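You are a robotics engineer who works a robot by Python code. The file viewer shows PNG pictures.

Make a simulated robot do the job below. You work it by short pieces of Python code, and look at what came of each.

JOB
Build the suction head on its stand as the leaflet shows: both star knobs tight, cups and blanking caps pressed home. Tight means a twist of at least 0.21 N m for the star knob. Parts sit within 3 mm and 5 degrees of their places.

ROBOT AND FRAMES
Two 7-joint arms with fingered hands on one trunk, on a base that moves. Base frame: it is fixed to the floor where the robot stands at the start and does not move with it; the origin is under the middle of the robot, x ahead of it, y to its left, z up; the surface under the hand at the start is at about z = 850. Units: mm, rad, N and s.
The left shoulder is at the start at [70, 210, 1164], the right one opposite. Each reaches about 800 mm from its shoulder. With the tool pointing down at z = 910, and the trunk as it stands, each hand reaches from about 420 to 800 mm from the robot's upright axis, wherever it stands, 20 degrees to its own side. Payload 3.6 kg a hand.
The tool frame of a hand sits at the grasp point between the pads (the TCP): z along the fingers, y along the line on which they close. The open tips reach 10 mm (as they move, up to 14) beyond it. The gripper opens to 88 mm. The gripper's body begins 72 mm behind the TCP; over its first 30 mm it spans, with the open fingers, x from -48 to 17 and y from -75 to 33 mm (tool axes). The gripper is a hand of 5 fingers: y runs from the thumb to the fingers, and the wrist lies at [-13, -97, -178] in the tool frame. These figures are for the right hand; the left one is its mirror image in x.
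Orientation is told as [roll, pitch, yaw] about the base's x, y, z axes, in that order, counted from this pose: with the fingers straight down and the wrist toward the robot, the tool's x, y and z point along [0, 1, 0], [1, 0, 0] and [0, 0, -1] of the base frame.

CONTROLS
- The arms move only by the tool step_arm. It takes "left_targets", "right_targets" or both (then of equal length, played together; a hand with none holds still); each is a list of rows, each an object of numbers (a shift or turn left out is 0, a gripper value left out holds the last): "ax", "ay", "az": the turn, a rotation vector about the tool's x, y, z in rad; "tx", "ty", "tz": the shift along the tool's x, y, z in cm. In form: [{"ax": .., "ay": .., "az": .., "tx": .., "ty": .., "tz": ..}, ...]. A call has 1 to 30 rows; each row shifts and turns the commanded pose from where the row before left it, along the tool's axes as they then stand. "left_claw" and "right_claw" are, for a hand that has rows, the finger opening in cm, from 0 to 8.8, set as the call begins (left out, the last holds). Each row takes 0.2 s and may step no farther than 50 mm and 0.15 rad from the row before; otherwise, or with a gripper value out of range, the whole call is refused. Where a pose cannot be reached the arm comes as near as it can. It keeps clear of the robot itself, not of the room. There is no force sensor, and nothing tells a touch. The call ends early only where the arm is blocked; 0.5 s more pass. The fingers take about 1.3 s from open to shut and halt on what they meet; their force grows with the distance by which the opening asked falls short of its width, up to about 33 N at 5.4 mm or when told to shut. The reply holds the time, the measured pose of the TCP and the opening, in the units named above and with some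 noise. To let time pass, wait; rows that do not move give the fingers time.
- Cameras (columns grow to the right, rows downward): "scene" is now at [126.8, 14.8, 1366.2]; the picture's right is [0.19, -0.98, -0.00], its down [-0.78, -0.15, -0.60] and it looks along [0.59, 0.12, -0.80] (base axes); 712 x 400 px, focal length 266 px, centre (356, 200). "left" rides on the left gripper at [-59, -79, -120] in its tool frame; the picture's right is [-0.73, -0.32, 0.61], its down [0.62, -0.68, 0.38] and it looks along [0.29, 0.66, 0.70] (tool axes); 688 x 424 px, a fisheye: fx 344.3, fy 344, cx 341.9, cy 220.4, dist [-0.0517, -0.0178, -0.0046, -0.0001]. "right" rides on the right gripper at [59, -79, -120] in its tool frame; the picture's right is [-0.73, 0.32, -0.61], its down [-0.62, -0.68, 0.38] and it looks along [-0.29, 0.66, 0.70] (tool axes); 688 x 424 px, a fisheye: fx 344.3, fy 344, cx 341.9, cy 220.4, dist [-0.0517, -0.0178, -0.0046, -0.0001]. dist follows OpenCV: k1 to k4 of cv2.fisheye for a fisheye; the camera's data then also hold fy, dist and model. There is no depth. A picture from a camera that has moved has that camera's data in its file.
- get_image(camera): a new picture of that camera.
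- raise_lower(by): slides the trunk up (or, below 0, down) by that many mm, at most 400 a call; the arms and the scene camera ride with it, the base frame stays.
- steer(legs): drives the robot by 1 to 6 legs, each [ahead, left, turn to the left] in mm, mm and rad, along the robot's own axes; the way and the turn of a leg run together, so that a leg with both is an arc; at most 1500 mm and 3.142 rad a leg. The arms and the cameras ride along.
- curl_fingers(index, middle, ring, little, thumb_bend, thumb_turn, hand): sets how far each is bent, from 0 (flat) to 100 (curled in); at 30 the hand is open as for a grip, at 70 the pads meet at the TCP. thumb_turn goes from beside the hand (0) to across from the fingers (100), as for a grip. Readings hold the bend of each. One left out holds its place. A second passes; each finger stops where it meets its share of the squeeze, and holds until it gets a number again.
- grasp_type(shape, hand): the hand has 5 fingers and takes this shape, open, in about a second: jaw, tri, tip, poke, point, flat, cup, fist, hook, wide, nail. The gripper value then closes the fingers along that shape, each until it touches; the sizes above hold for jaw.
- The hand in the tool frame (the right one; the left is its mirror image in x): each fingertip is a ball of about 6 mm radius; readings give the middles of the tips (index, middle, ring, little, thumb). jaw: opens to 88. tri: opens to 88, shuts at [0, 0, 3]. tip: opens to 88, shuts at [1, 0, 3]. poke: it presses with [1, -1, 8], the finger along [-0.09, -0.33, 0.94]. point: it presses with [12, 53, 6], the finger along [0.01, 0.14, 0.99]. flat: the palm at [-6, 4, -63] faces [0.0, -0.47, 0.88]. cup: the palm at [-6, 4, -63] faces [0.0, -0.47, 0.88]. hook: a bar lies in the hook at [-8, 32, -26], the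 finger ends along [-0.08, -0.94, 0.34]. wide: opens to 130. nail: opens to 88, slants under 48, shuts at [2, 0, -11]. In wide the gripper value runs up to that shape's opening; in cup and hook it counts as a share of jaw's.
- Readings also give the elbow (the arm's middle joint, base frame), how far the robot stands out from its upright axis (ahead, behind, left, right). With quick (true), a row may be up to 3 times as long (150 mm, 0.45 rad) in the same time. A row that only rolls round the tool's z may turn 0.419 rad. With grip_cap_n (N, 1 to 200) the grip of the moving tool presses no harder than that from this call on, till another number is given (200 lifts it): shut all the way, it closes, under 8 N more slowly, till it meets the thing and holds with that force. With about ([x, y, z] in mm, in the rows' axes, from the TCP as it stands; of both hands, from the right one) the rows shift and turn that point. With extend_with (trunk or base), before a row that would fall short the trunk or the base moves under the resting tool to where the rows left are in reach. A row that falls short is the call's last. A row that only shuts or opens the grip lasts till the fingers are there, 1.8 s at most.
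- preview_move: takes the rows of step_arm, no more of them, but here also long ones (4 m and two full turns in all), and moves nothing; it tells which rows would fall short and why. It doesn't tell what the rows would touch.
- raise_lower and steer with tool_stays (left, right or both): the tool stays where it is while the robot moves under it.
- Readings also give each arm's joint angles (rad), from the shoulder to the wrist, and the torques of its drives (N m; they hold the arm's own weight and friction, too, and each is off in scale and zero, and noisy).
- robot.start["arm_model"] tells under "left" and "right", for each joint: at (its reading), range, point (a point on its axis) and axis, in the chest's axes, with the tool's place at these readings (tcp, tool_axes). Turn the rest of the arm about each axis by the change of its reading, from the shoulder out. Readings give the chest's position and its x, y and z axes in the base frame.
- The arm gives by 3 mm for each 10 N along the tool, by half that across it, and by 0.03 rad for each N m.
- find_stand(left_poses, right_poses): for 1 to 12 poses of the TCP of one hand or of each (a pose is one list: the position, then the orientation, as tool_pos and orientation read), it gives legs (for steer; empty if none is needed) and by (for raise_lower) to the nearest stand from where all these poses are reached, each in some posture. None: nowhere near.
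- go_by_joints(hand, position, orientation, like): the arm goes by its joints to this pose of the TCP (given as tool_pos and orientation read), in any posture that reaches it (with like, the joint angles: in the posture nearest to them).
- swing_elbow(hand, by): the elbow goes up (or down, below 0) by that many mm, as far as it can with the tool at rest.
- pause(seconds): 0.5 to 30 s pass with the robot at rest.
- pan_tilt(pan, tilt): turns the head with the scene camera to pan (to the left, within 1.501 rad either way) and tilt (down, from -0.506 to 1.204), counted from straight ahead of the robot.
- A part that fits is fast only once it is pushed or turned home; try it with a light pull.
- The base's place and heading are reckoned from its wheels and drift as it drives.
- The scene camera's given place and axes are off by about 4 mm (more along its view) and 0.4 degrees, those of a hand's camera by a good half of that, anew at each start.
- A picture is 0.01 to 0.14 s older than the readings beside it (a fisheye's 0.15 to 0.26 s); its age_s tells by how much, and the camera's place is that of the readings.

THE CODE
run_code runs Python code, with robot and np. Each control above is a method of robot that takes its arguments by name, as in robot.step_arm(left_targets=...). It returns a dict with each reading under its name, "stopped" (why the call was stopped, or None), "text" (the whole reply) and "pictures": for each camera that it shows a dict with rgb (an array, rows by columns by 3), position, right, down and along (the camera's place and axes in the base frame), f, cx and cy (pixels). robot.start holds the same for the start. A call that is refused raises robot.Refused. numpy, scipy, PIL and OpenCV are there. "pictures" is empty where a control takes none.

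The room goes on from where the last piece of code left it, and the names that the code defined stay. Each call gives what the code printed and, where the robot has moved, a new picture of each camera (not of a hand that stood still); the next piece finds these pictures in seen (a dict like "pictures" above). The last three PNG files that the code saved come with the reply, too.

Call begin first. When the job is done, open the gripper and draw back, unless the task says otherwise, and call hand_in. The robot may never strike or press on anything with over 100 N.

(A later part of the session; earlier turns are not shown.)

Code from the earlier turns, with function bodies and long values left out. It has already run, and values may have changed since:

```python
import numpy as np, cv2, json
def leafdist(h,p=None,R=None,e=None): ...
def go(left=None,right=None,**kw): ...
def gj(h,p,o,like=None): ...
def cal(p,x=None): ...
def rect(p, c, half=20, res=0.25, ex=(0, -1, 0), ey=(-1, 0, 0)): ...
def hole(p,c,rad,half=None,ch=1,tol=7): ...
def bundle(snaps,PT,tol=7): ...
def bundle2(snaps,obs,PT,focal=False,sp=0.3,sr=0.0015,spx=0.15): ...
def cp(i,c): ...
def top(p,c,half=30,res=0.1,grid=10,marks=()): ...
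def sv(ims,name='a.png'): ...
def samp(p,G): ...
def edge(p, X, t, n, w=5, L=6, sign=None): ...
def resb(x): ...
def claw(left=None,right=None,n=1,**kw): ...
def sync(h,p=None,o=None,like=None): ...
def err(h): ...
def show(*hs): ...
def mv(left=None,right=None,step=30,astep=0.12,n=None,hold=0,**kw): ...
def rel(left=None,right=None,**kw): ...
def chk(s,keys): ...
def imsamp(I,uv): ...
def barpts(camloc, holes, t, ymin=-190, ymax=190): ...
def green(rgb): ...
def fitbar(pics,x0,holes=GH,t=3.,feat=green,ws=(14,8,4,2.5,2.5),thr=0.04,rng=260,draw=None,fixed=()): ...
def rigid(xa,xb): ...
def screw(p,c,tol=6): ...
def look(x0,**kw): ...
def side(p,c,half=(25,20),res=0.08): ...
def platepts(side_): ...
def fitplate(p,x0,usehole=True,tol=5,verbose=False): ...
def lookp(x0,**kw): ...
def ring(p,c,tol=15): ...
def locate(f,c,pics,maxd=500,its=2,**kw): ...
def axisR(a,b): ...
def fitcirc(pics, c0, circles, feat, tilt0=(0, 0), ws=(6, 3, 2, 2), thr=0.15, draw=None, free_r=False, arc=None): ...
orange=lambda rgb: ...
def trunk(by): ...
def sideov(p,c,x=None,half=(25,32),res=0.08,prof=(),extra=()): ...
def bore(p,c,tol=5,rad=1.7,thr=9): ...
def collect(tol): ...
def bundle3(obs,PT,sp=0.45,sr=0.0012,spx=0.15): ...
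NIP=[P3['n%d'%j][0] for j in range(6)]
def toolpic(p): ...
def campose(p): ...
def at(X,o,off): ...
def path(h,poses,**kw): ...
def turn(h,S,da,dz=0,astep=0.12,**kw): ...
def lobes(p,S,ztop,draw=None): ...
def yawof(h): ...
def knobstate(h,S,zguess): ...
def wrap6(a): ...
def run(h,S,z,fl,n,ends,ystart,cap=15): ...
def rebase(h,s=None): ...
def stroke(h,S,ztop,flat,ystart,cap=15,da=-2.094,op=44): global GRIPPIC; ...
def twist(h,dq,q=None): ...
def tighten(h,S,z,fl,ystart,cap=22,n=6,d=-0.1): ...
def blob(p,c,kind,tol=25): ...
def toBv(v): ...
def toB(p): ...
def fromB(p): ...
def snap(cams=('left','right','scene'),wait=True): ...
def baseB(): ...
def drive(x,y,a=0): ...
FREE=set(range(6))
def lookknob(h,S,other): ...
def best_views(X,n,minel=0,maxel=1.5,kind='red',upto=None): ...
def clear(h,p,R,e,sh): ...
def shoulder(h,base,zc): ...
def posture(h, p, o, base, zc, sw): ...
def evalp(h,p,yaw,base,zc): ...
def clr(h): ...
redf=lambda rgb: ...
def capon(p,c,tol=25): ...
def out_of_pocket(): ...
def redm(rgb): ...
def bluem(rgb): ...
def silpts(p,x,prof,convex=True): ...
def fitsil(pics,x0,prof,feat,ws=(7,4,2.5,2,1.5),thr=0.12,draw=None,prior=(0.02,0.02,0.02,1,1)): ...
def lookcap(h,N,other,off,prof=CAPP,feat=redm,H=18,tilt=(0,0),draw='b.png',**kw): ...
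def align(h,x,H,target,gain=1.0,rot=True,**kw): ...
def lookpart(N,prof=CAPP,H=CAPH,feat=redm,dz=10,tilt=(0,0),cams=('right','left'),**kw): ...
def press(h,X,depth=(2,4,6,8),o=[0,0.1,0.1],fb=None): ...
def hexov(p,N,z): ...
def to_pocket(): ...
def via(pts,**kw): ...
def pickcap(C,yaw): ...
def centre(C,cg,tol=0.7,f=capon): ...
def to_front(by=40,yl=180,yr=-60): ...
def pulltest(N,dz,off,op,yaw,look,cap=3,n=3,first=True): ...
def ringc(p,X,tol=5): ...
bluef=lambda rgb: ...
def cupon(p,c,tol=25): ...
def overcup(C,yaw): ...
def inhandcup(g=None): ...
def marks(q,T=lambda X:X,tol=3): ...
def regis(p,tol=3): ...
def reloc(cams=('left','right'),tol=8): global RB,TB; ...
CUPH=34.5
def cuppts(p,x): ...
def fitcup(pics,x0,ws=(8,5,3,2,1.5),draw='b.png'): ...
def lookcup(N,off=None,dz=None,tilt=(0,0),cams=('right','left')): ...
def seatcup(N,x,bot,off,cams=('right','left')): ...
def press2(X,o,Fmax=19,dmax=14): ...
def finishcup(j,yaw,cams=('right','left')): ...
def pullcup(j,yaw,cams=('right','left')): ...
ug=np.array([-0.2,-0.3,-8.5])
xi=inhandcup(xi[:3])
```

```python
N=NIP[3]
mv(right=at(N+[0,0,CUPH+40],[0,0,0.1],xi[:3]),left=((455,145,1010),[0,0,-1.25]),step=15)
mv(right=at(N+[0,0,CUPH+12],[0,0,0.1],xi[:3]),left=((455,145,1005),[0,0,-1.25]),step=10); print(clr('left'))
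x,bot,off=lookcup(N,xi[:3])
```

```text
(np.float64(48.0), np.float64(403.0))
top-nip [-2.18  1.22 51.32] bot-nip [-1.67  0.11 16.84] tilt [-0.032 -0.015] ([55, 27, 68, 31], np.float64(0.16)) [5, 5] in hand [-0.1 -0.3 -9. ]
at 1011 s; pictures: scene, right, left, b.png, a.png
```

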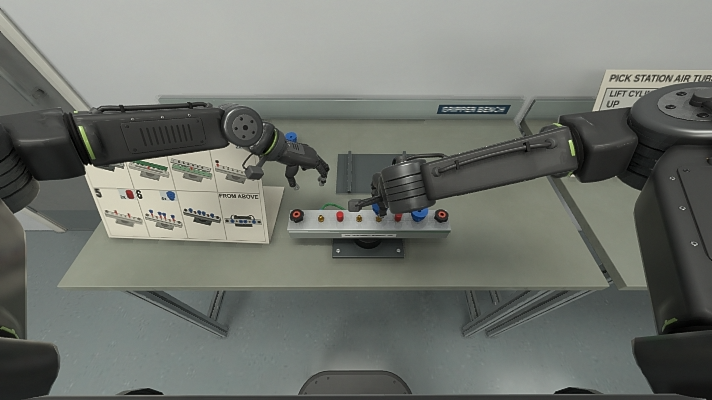

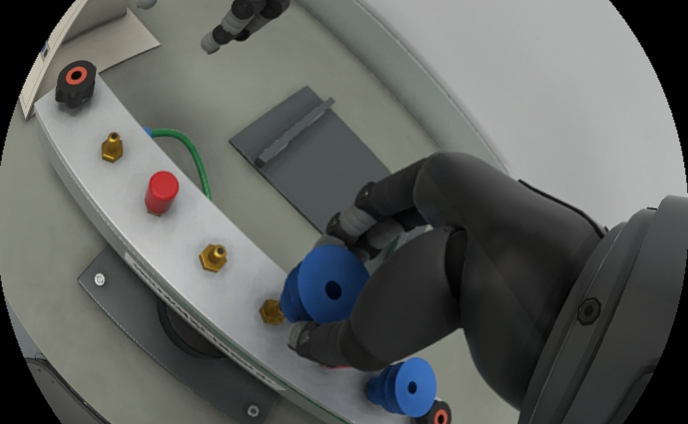

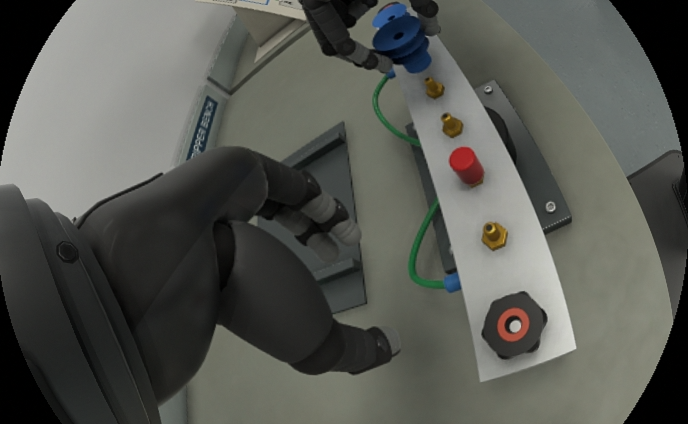

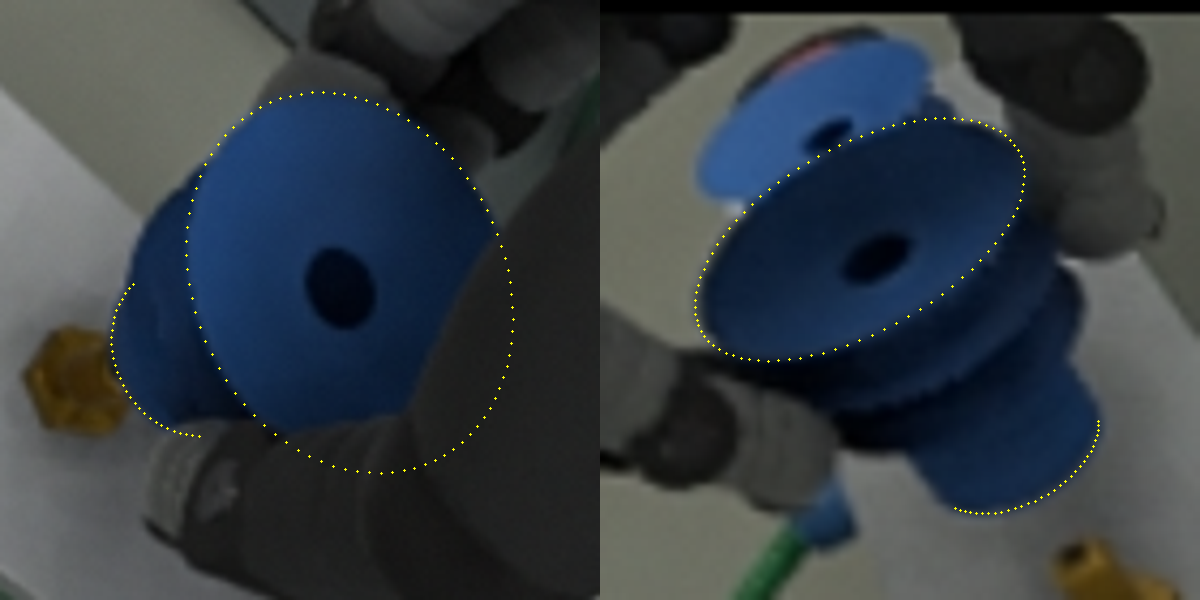

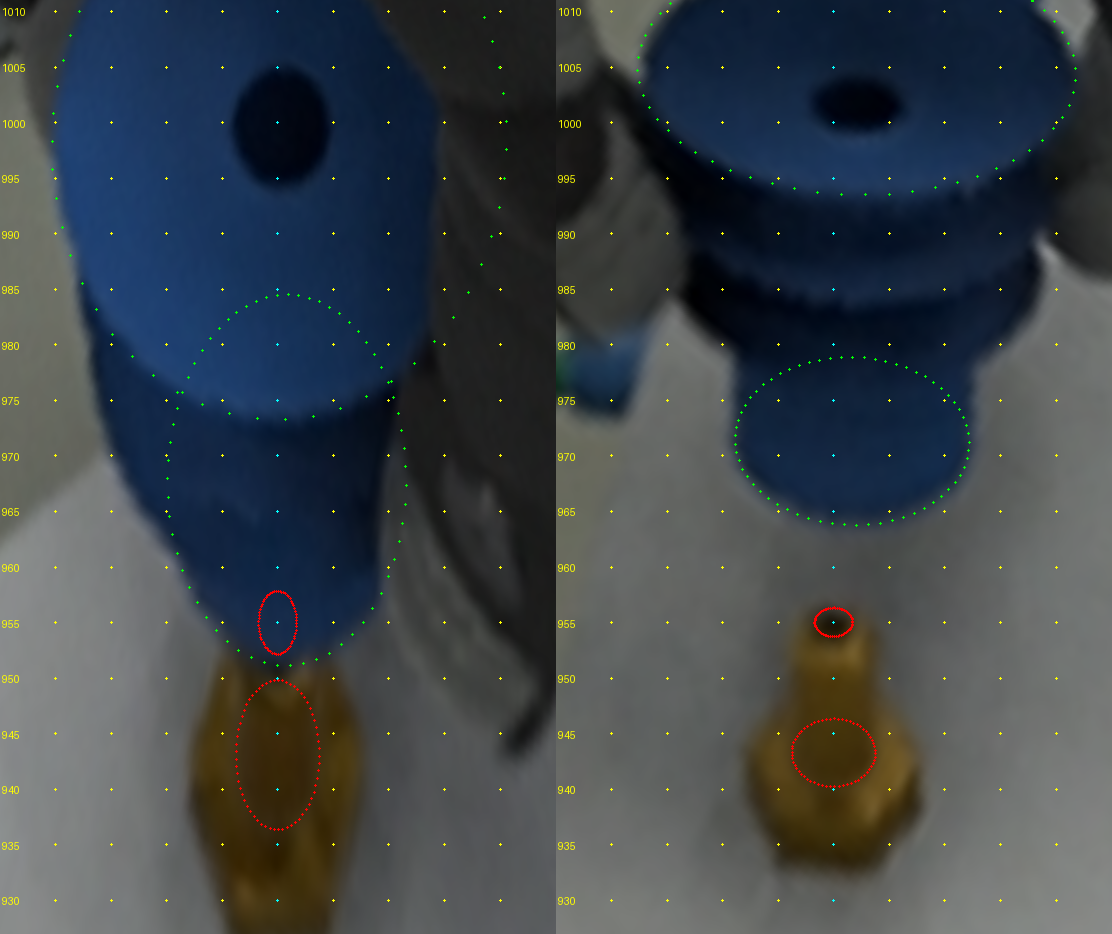

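```python
x,bot,off=seatcup(N,x,bot,off)
```

```text
top-nip [ 0.66  0.65 39.85] bot-nip [0.57 0.4  5.35] tilt [-0.007  0.003] ([55, 27, 75, 31], np.float64(0.19)) [4, 5] in hand [-0.2 -1.2 -9.8]
top-nip [-0.15  0.72 37.75] bot-nip [-0.27  0.53  3.25] tilt [-0.006  0.003] ([55, 27, 80, 31], np.float64(0.18)) [4, 5] in hand [-0.2 -0.9 -9.7]
top-nip [-1.07  1.13 28.41] bot-nip [ 0.19  0.17 -6.06] tilt [-0.028 -0.036] ([51, 25, 79, 31], np.float64(0.2)) [4, 5] in hand [-0.2 -1.4 -9.6]
[-1.1  0.2  0.7] 24.9
top-nip [ 0.66 -0.14 24.94] bot-nip [-0.14  0.16 -9.55] tilt [0.009 0.023] ([51, 25, 82, 31], np.float64(0.19)) [4, 5] in hand [ -0.6  -1.  -10.2]
[-0.4  0.7  1.8] 25.9
at 1017 s; pictures: scene, right, b.png, a.png
```

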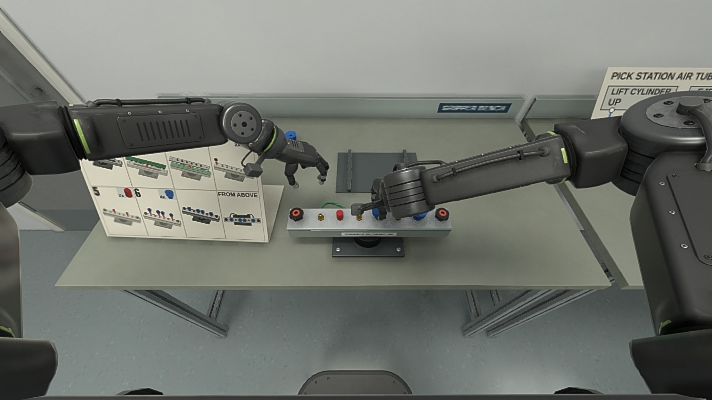

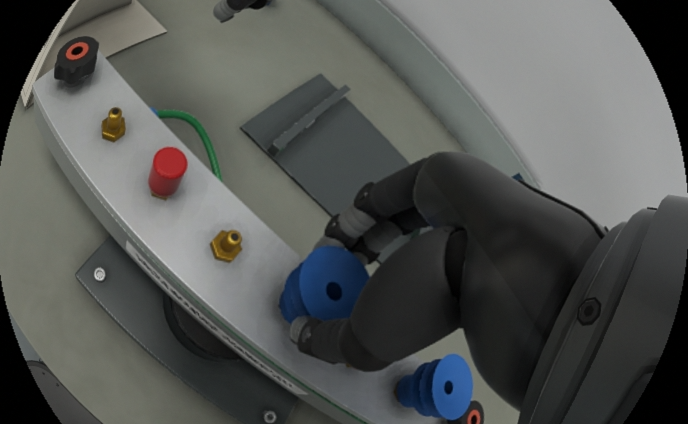

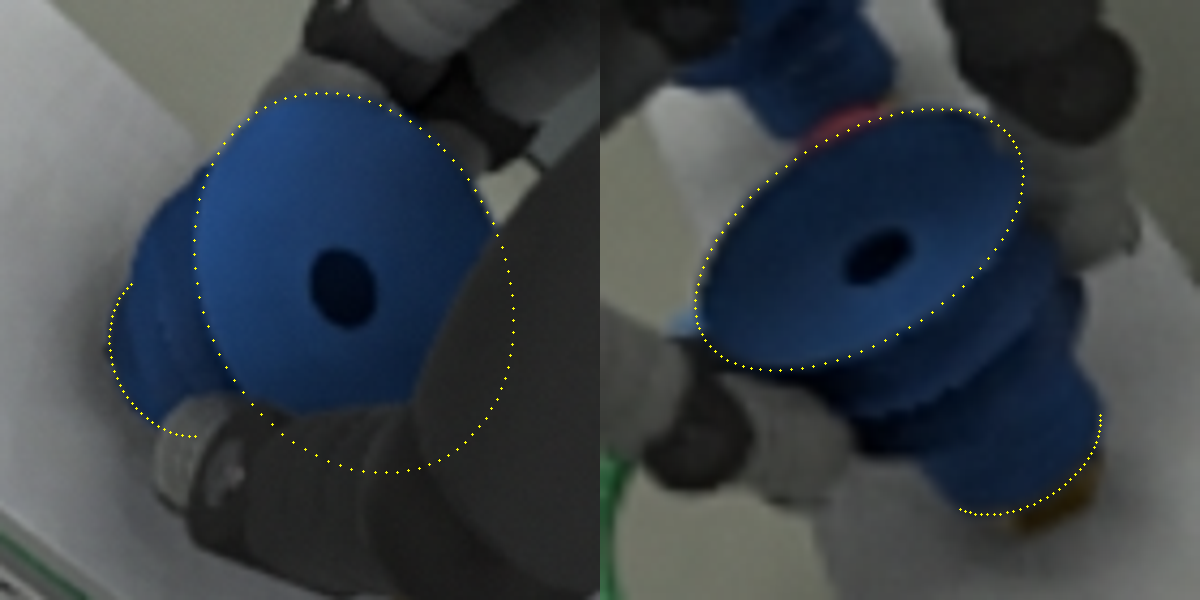

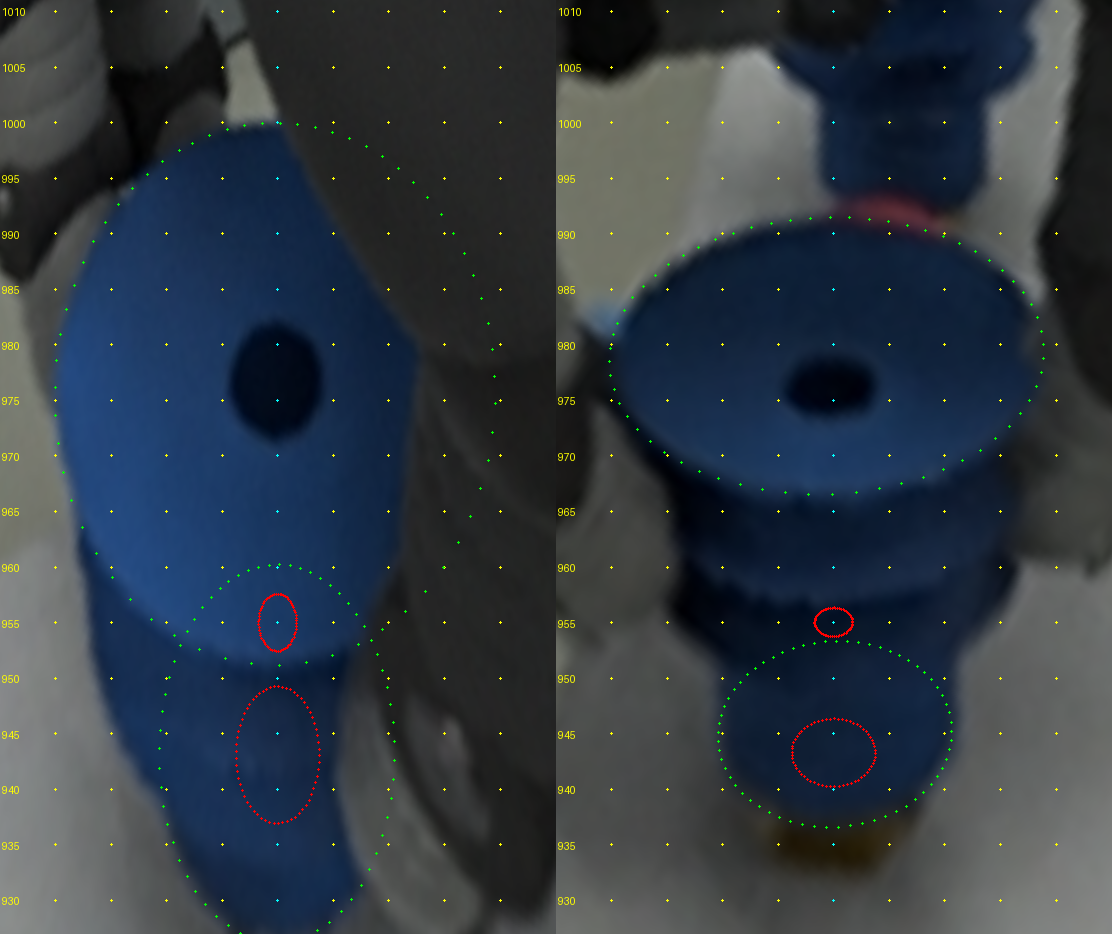

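```python
x,bot,off=finishcup(3,0.1)
```

```text
top-nip [ 0.05 -0.33 23.22] bot-nip [ -0.12  -0.19 -11.28] tilt [0.004 0.005] ([85, 25, 84, 31], np.float64(0.11)) [5, 5] in hand [-1.5 -0.8 28.5]
 d 2 err [ 1.3 -0.   2.6] tip-X [ 2.2 -0.   0.5] F [-1. -0. -4.]
 d 4 err [1.9 1.2 2.8] tip-X [ 1.1  0.8 -1.9] F [-4. -1. -7.]
 d 6 err [2.8 1.8 5.3] tip-X [ 2.   1.4 -1.4] F [ -3.  -0. -13.]
 d 8 err [2.7 1.8 7.3] tip-X [ 1.9  1.4 -1.4] F [ -3.   0. -18.]
 d 10 err [1.9 1.2 9.6] tip-X [ 1.1  0.8 -1.1] F [ -2.  -1. -24.]
top-nip [-0.   -0.01 23.38] bot-nip [ -0.2    0.35 -11.12] tilt [0.01  0.006] ([84, 19, 86, 31], np.float64(0.11)) [6, 5] in hand [ 3.3  2.  36.5]
at 1034 s; pictures: scene, right, b.png, a.png
```

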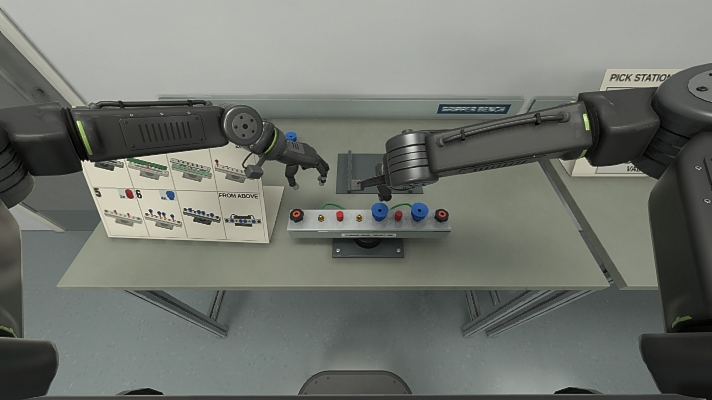

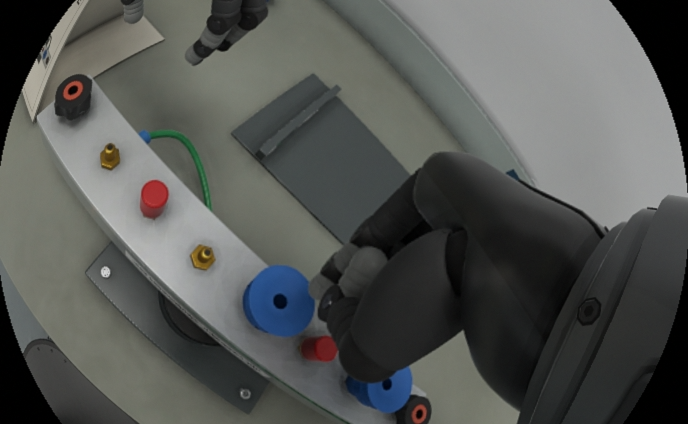

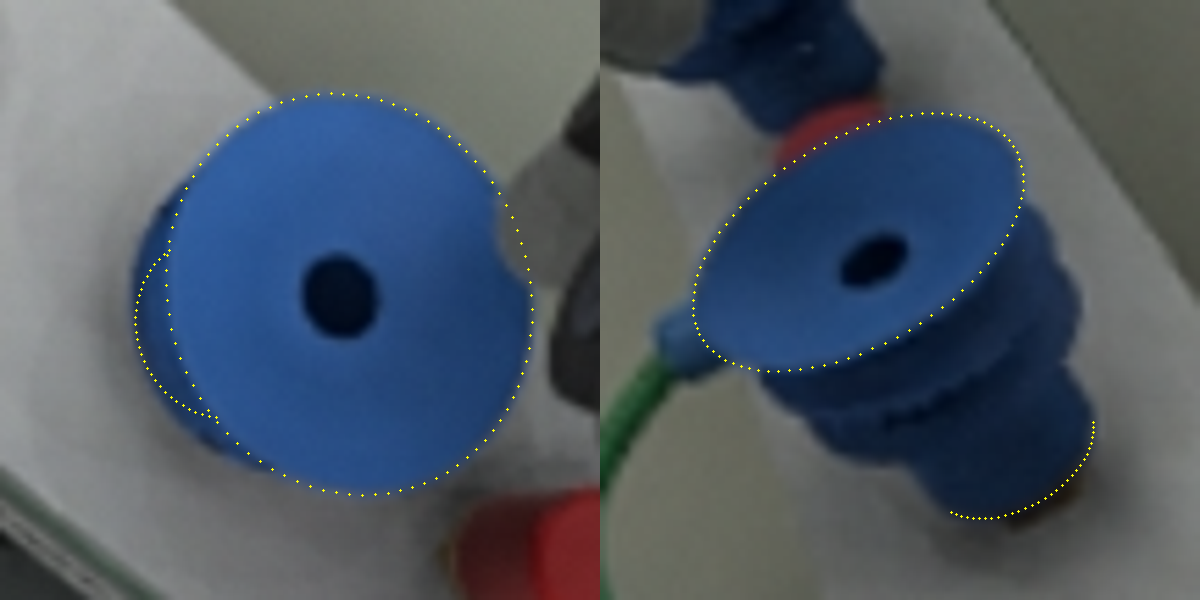

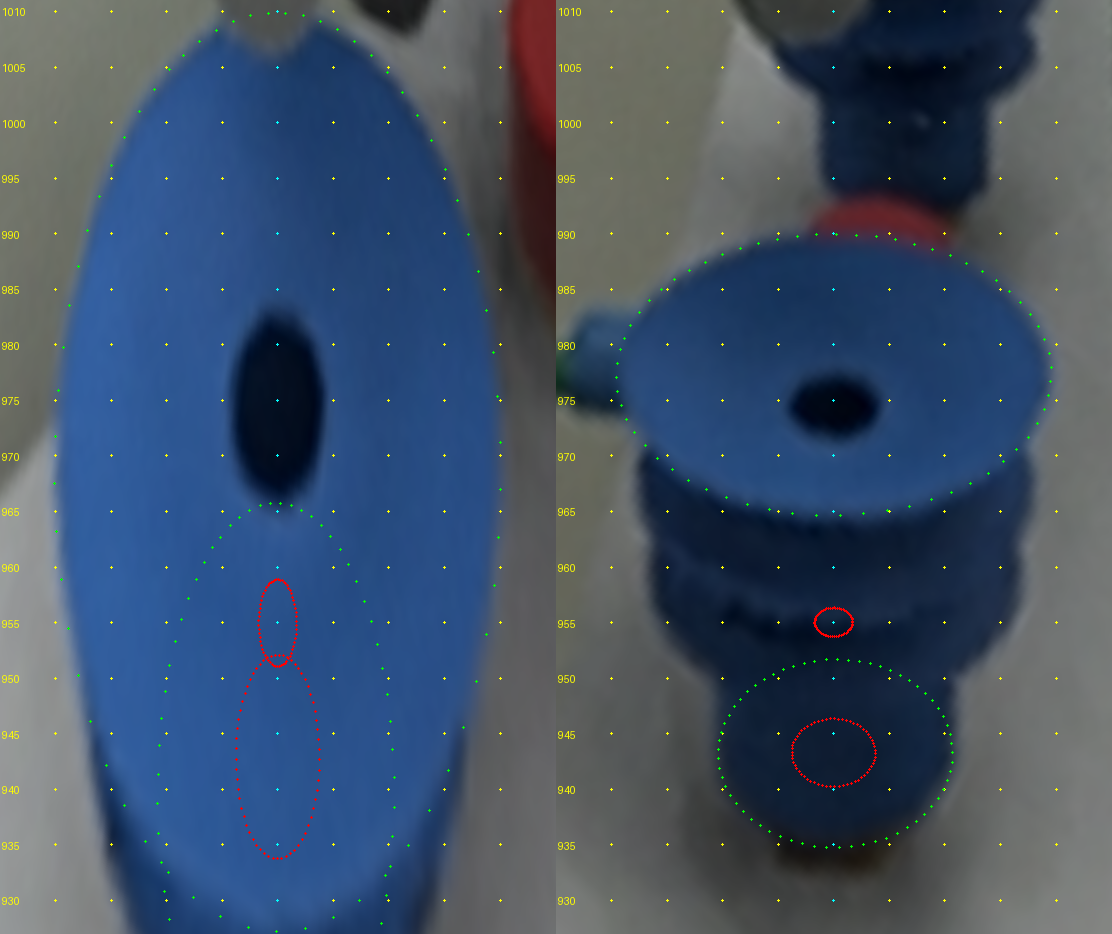

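```python
x,bot,off=pullcup(3,0.1)
```

```text
27.6 [  8.5  20.1   3.4  -7.5  20.7   4.4  -0.7 -22.2   2.5]
top-nip [ 0.19 -0.09 23.45] bot-nip [  0.15   0.11 -11.05] tilt [0.006 0.001] ([51, 27, 82, 31], np.float64(0.17)) [4, 4] in hand [-0.5  1.8 -9.5]
top-nip [ 0.09 -0.12 23.52] bot-nip [  0.08   0.15 -10.98] tilt [0.008 0.   ] ([55, 28, 79, 31], np.float64(0.16)) [5, 4] in hand [ 0.1  1.7 -8.2]
  hand rose 1.4 F [ 0.6 -1.   1.1] 27.2
top-nip [ 0.16 -0.14 23.54] bot-nip [  0.05   0.13 -10.96] tilt [0.008 0.003] ([55, 28, 85, 31], np.float64(0.15)) [4, 4] in hand [ 0.1  1.  -8.4]
  hand rose 1.2 F [ 1.9 -1.4  4.3] 26.8
top-nip [ 0.16 -0.07 23.33] bot-nip [  0.     0.09 -11.17] tilt [0.005 0.005] ([87, 27, 84, 31], np.float64(0.1)) [5, 5] in hand [ 1.2  1.  32.8]
at 1051 s; pictures: scene, right, b.png, a.png
```

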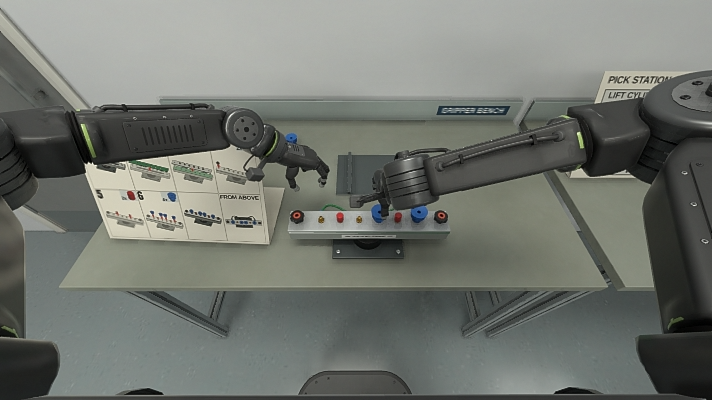

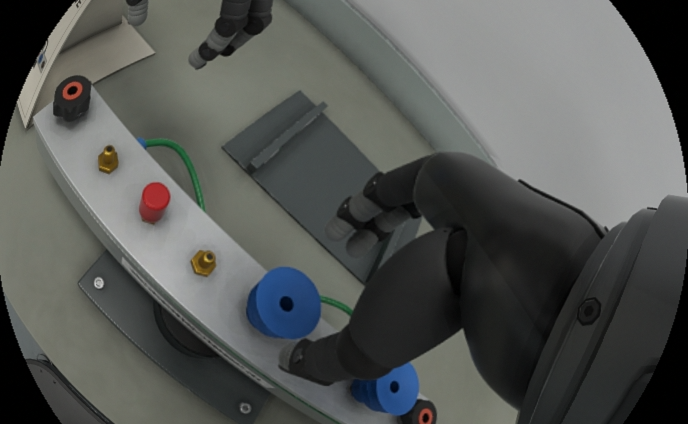

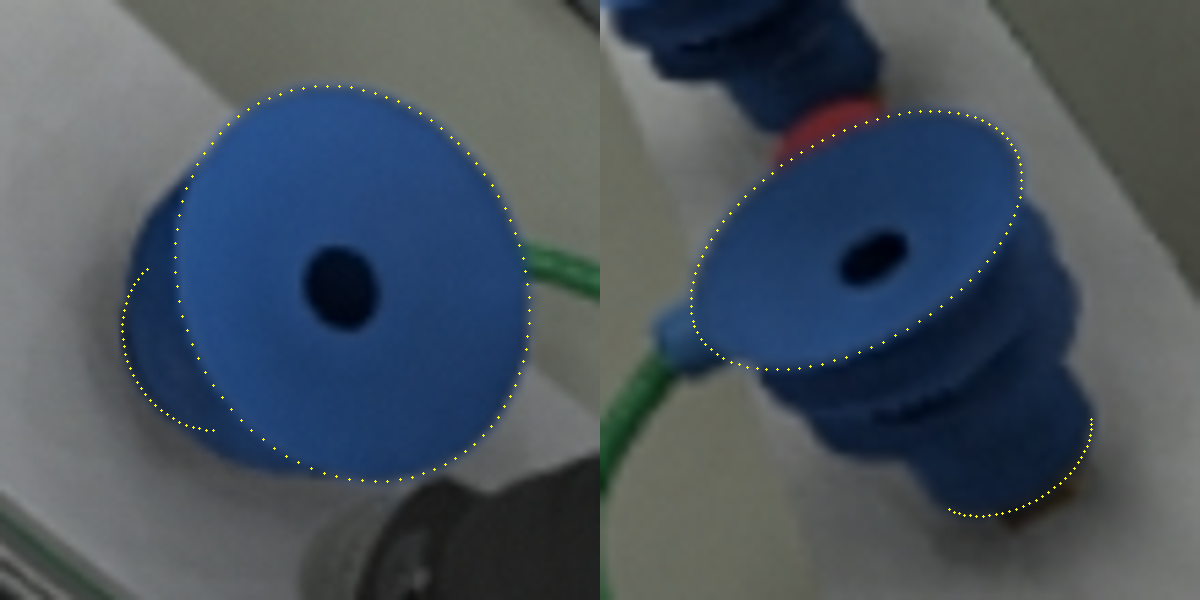

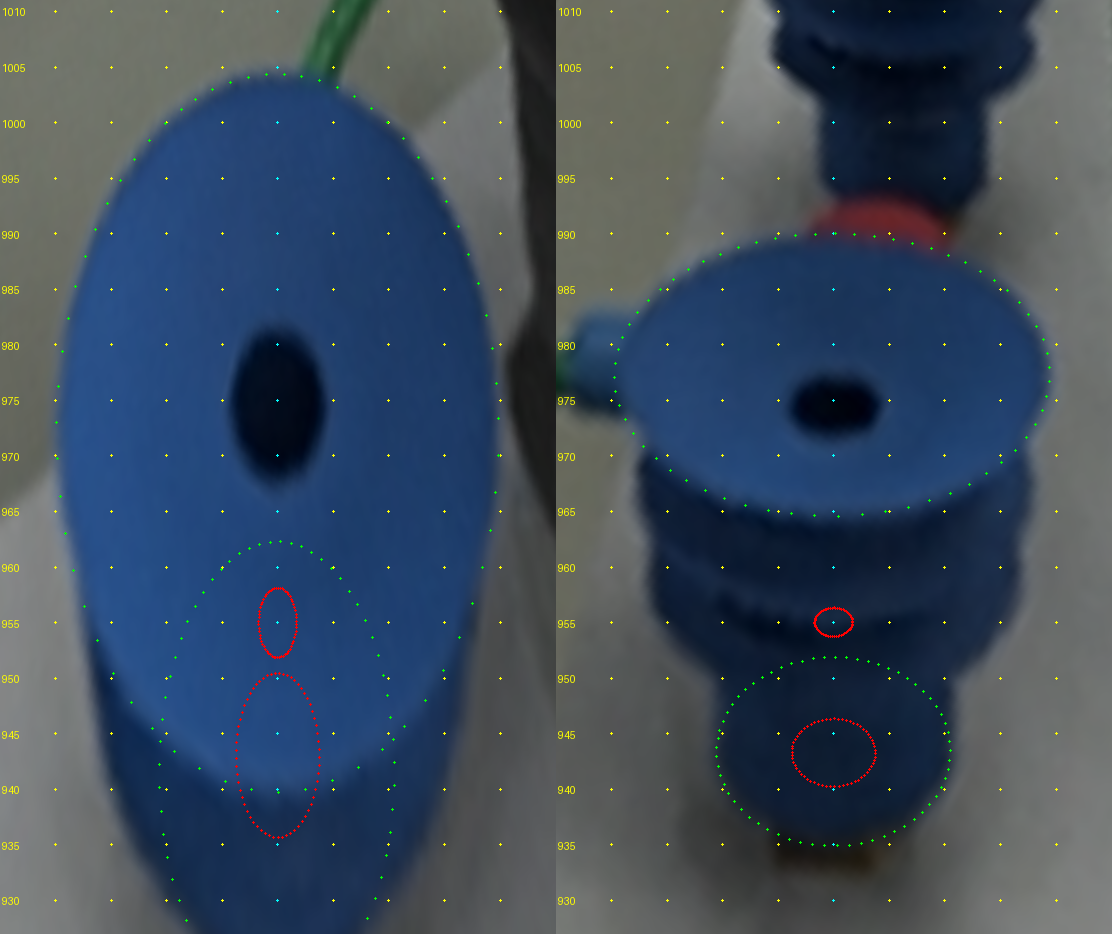

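```python
mv(left=((440,140,1070),[0,0,-0.8]),right=((405,-60,1070),[0,0,0.15]),step=20); print(clr('left'))
to_pocket(); show()
s=snap(('scene',))
```

```text
(np.float64(88.0), np.float64(420.0))
base [-55.912 146.869   0.882]
base [112.023 153.339   0.884]
(np.float64(295.0), np.float64(605.0)) (np.float64(126.0), np.float64(245.0)) [ 112.91   155.176 1271.7  ]
left [ 255.7  646.4 1261.4] [-0.004  0.001  0.579] err [0.6 0.4 0.2] [-0.  1. -0.] w 43.6 q [ 2.45  1.04 -2.03  2.07  1.68 -1.15  0.72] elb [-127.  594. 1399.]
right [ 574.1  409.7 1261.2] [0.004 0.002 1.38 ] err [ 0.6  0.3 -0.7] [-1. -1. -1.] w 56.8 q [ 2.21  1.05 -1.79  1.96  1.73 -1.18  0.45] elb [ 605.   28. 1372.]
at 1065 s; pictures: scene, right, left
```

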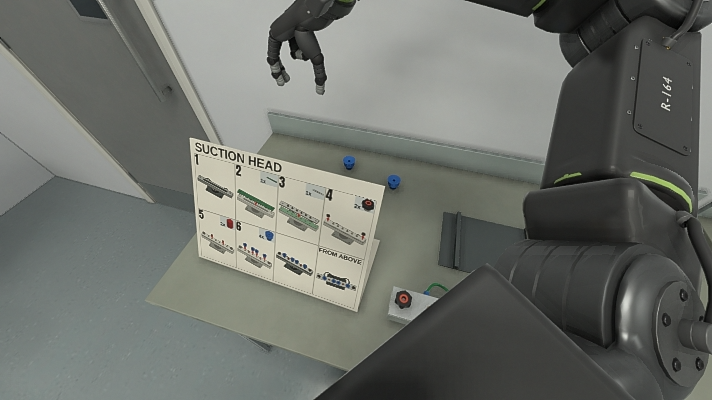

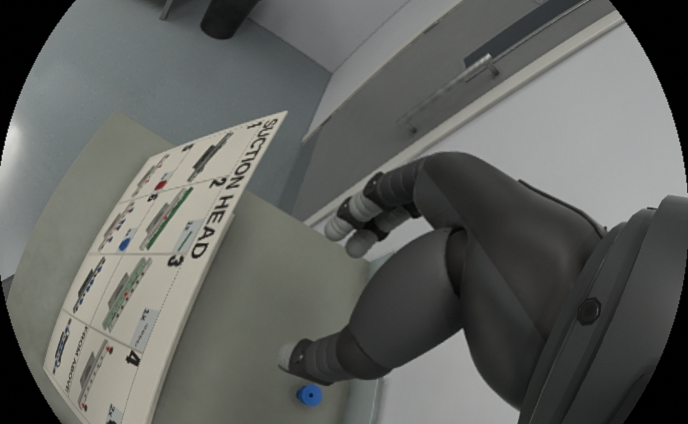

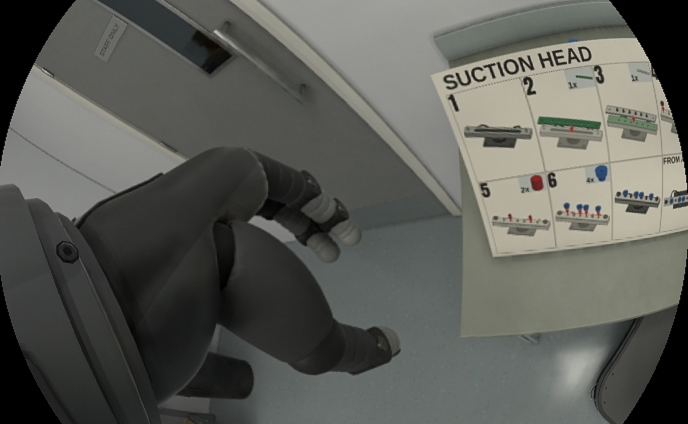

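```python
via([((690,350,1230),1.6),((710,290,1100),1.6),((745,270,1020),1.55)])
s=snap(('right','scene')); rebase('right',s)
x,q=cupon(cal(s['right']),np.array([769,260,885.]),tol=35); print(x,q); CA=x[:3]; show('right')
```

```text
[ 690  350 1230] (np.float64(167.0), np.float64(157.0)) [ 2.08  1.23 -1.78  1.66  1.94 -1.2  -0.28]
[ 710  290 1100] (np.float64(130.0), np.float64(140.0)) [ 1.83  1.45 -1.84  1.78  1.88 -0.97 -0.48]
[ 745  270 1020] (np.float64(124.0), np.float64(108.0)) [ 1.65  1.44 -1.89  1.63  1.96 -0.78 -0.68]
[768.521 254.868 885.      0.126  -0.207   0.003] (67, np.float64(0.21))
right [ 746.3  269.9 1018.5] [-0.001  0.005  1.549] err [ 1.1  0.  -0.3] [-0. -0.  1.] w 56.8 q [ 1.65  1.44 -1.89  1.63  1.96 -0.78 -0.68] elb [ 594.  -65. 1269.]
at 1070 s; pictures: scene, right
```

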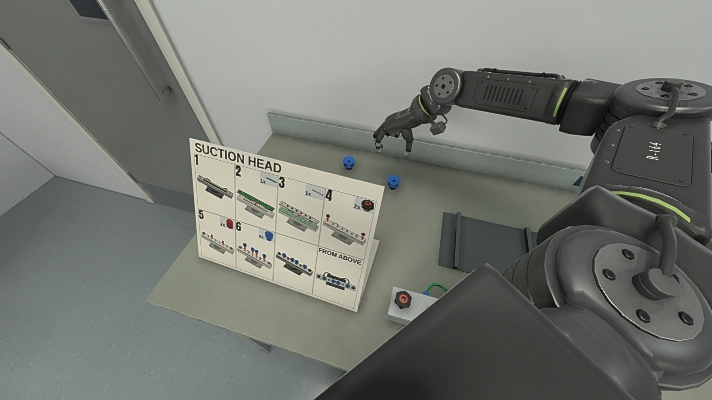

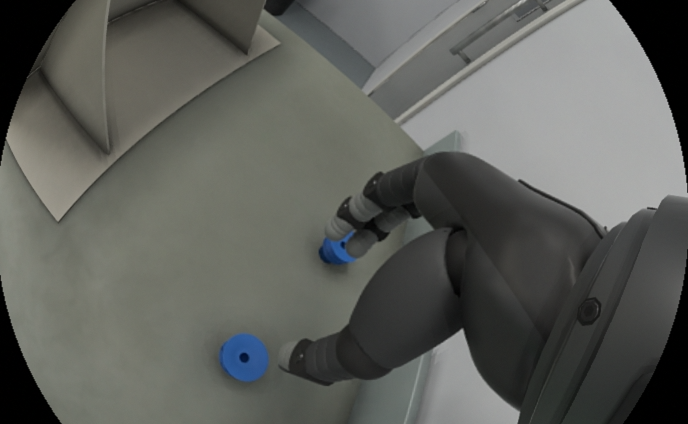

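```python
mv(right=at(CA+[0,0,65],[0,0,1.5],ug),step=20); print(clr('right'))
CA=overcup(CA,1.5); show('right')
```

```text
(np.float64(149.0), np.float64(90.0))
[770.734 256.064 885.      0.012  -0.001   0.001] (53, np.float64(0.07))
(np.float64(158.0), np.float64(89.0))
[770.309 257.339 885.      0.014  -0.01    0.001] (53, np.float64(0.05))
(np.float64(171.0), np.float64(75.0))
[770.527 256.523 885.      0.011   0.006  -0.   ] (39, np.float64(0.04)) [-1.322 -1.06  -6.455]
[770.875 256.519 885.      0.009   0.008   0.004] (38, np.float64(0.1)) [-0.769 -0.292 -8.237]
right [769.4 256.2 876.7] [-0.001  0.001  1.504] err [-1.8 -0.6  2.2] [-1. -1.  4.] w 57.3 q [ 1.33  1.24 -1.99  1.31  2.44 -0.48 -1.18] elb [ 609.  -12. 1227.]
at 1078 s; pictures: scene, right
```

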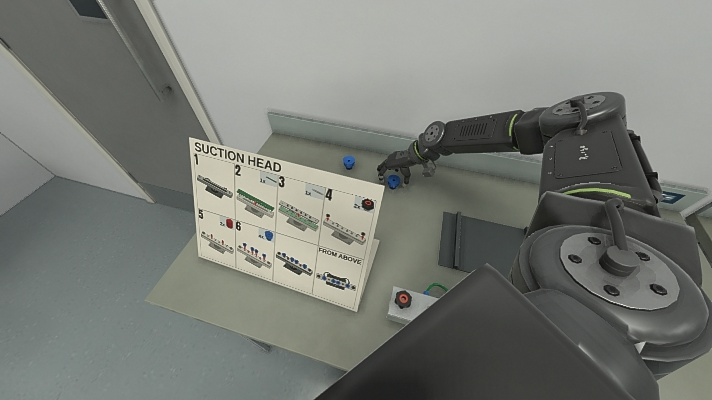

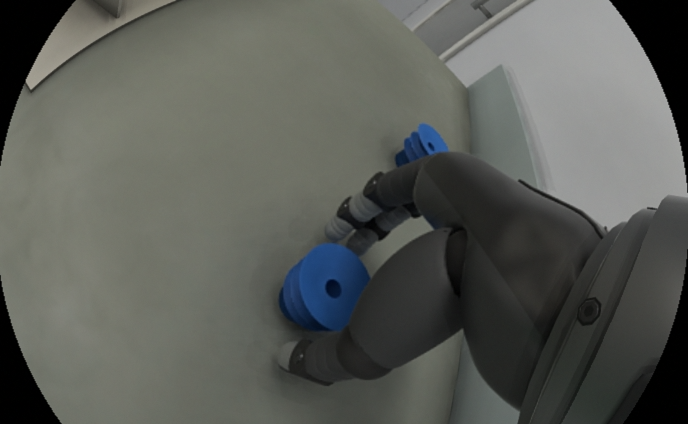

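```python
claw(right=28,grip_cap_n=5,n=7); xi=inhandcup()
rel(right=(0,0,20),step=7); xi=inhandcup(xi[:3])
```

```text
in hand [-1.379  0.816 -7.822 -0.004  0.02   0.   ] (36, np.float64(0.09)) 28.5 [  6.4  18.4   2.8  -7.5  20.    2.7  -0.2 -23.5   2.1]
in hand [-1.915  2.053 -5.992 -0.032  0.003  0.   ] (34, np.float64(0.11)) 27.3 [  8.   19.    4.1  -7.5  20.    2.7  -0.1 -22.7   3.1]
at 1083 s; pictures: scene, right, a.png
```

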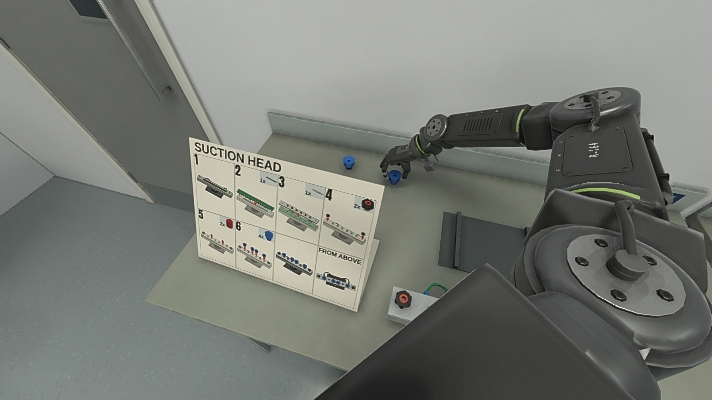

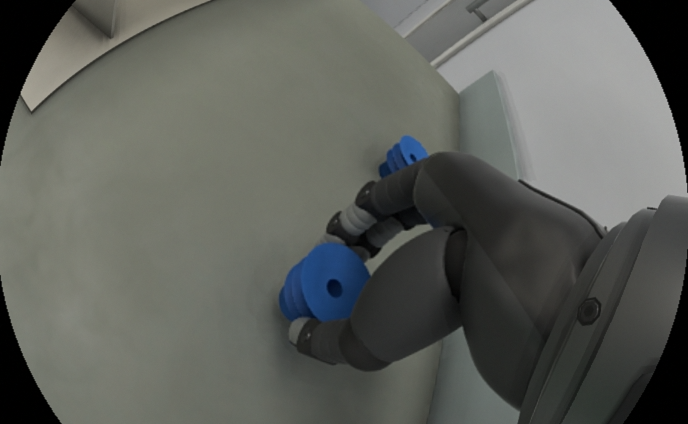

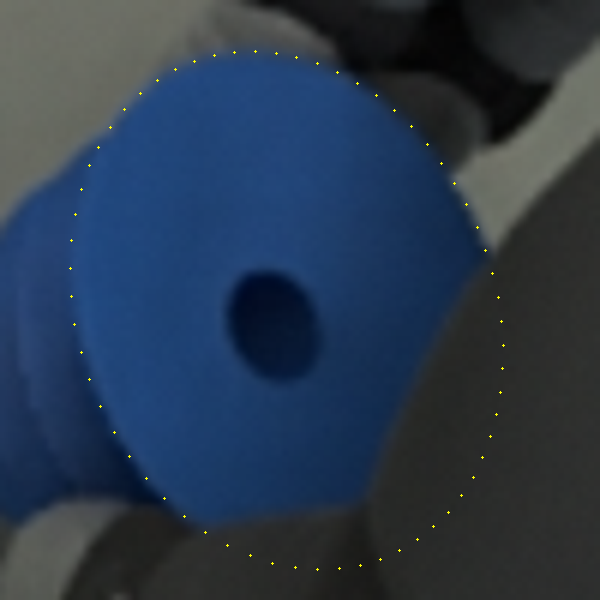

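```python
via([((745,270,1020),1.55),((710,290,1100),1.6),((690,350,1230),1.6),((590,410,1260),1.42)])
xi=inhandcup(xi[:3])
to_front(50,165,-50); xi=inhandcup(xi[:3]); show()
```

```text
[ 745  270 1020] (np.float64(122.0), np.float64(110.0)) [ 1.71  1.44 -1.94  1.64  1.96 -0.78 -0.66]
[ 710  290 1100] (np.float64(129.0), np.float64(142.0)) [ 1.82  1.46 -1.83  1.78  1.88 -0.96 -0.48]
[ 690  350 1230] (np.float64(169.0), np.float64(157.0)) [ 2.11  1.23 -1.81  1.66  1.96 -1.2  -0.29]
[ 590  410 1260] (np.float64(133.0), np.float64(245.0)) [ 2.22  1.05 -1.82  1.89  1.78 -1.16  0.33]
in hand [-6.722 11.336  9.641 -0.43   0.077  0.   ] (42, np.float64(0.39)) 28.9 [  7.4  18.3   3.3  -7.5  20.    2.7   0.2 -21.3   1.4]
base [-71.644  49.823   0.872]
base [-63.628  48.066   0.008]
(np.float64(85.0), np.float64(459.0))
reloc [-0.02   3.355  0.001] 11 max res 1.3
in hand [-7.003 11.509  9.698 -0.419  0.159  0.   ] (40, np.float64(0.39)) 29.0 [  7.1  18.4   3.6  -7.   19.3   2.9   0.2 -21.8   2.5]
left [ 399.8  161.4 1046.3] [ 0.001  0.004 -0.5  ] err [-0.4 -0.2  1.3] [3. 3. 2.] w 43.6 q [ 1.94  0.82 -2.17  2.21  0.94 -0.8   1.18] elb [ 217.  469. 1339.]
right [ 398.3  -53.2 1037.7] [ 0.002 -0.008  0.199] err [-1.7  0.1 -2.3] [ 4. -7.  1.] w 29.0 q [ 1.83  0.75 -2.07  2.25  0.81 -1.1   1.57] elb [ 248. -352. 1322.]
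at 1104 s; pictures: scene, right, left, a.png
```

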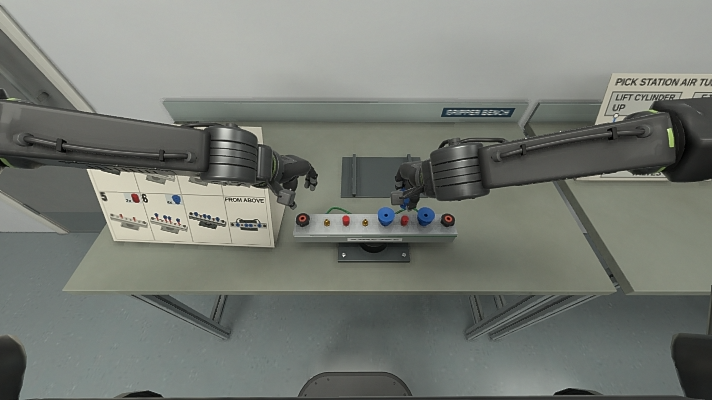

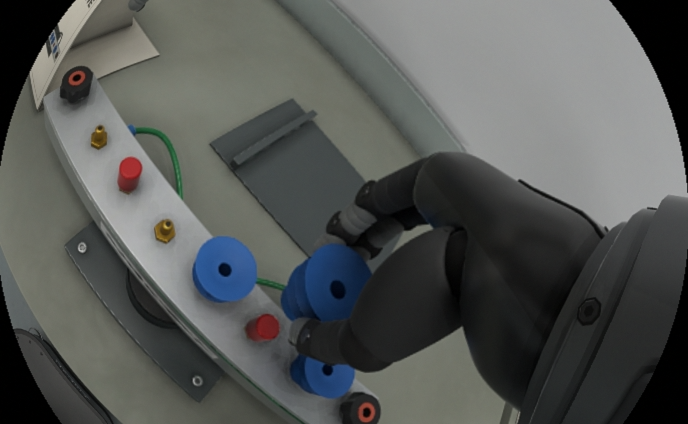

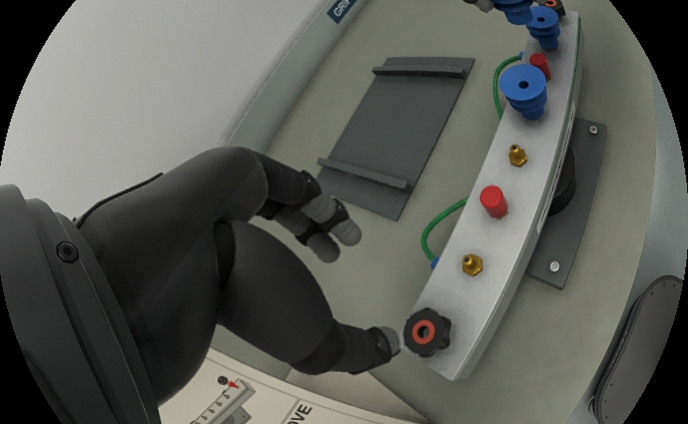

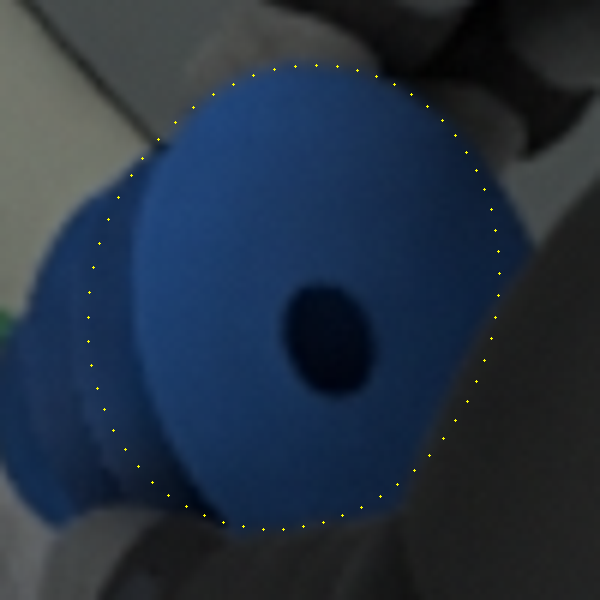

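```python
N=NIP[2]; g=np.array([-2.5,-0.5,-9.])
mv(right=at(N+[0,0,CUPH+42],[0,0,0.2],g),left=((445,175,1022),[0,0,-1.05]),step=15); print(clr('left'))
mv(right=at(N+[0,0,CUPH+15],[0,0,0.2],g),step=10)
x,bot,off=lookcup(N,g)
```

```text
(np.float64(51.0), np.float64(413.0))
top-nip [-0.62  0.   50.83] bot-nip [-1.24 -0.01 16.34] tilt [-0.     0.018] ([44, 25, 66, 31], np.float64(0.17)) [3, 5] in hand [ -1.3   0.3 -11.2]
at 1108 s; pictures: scene, right, left, b.png, a.png
```

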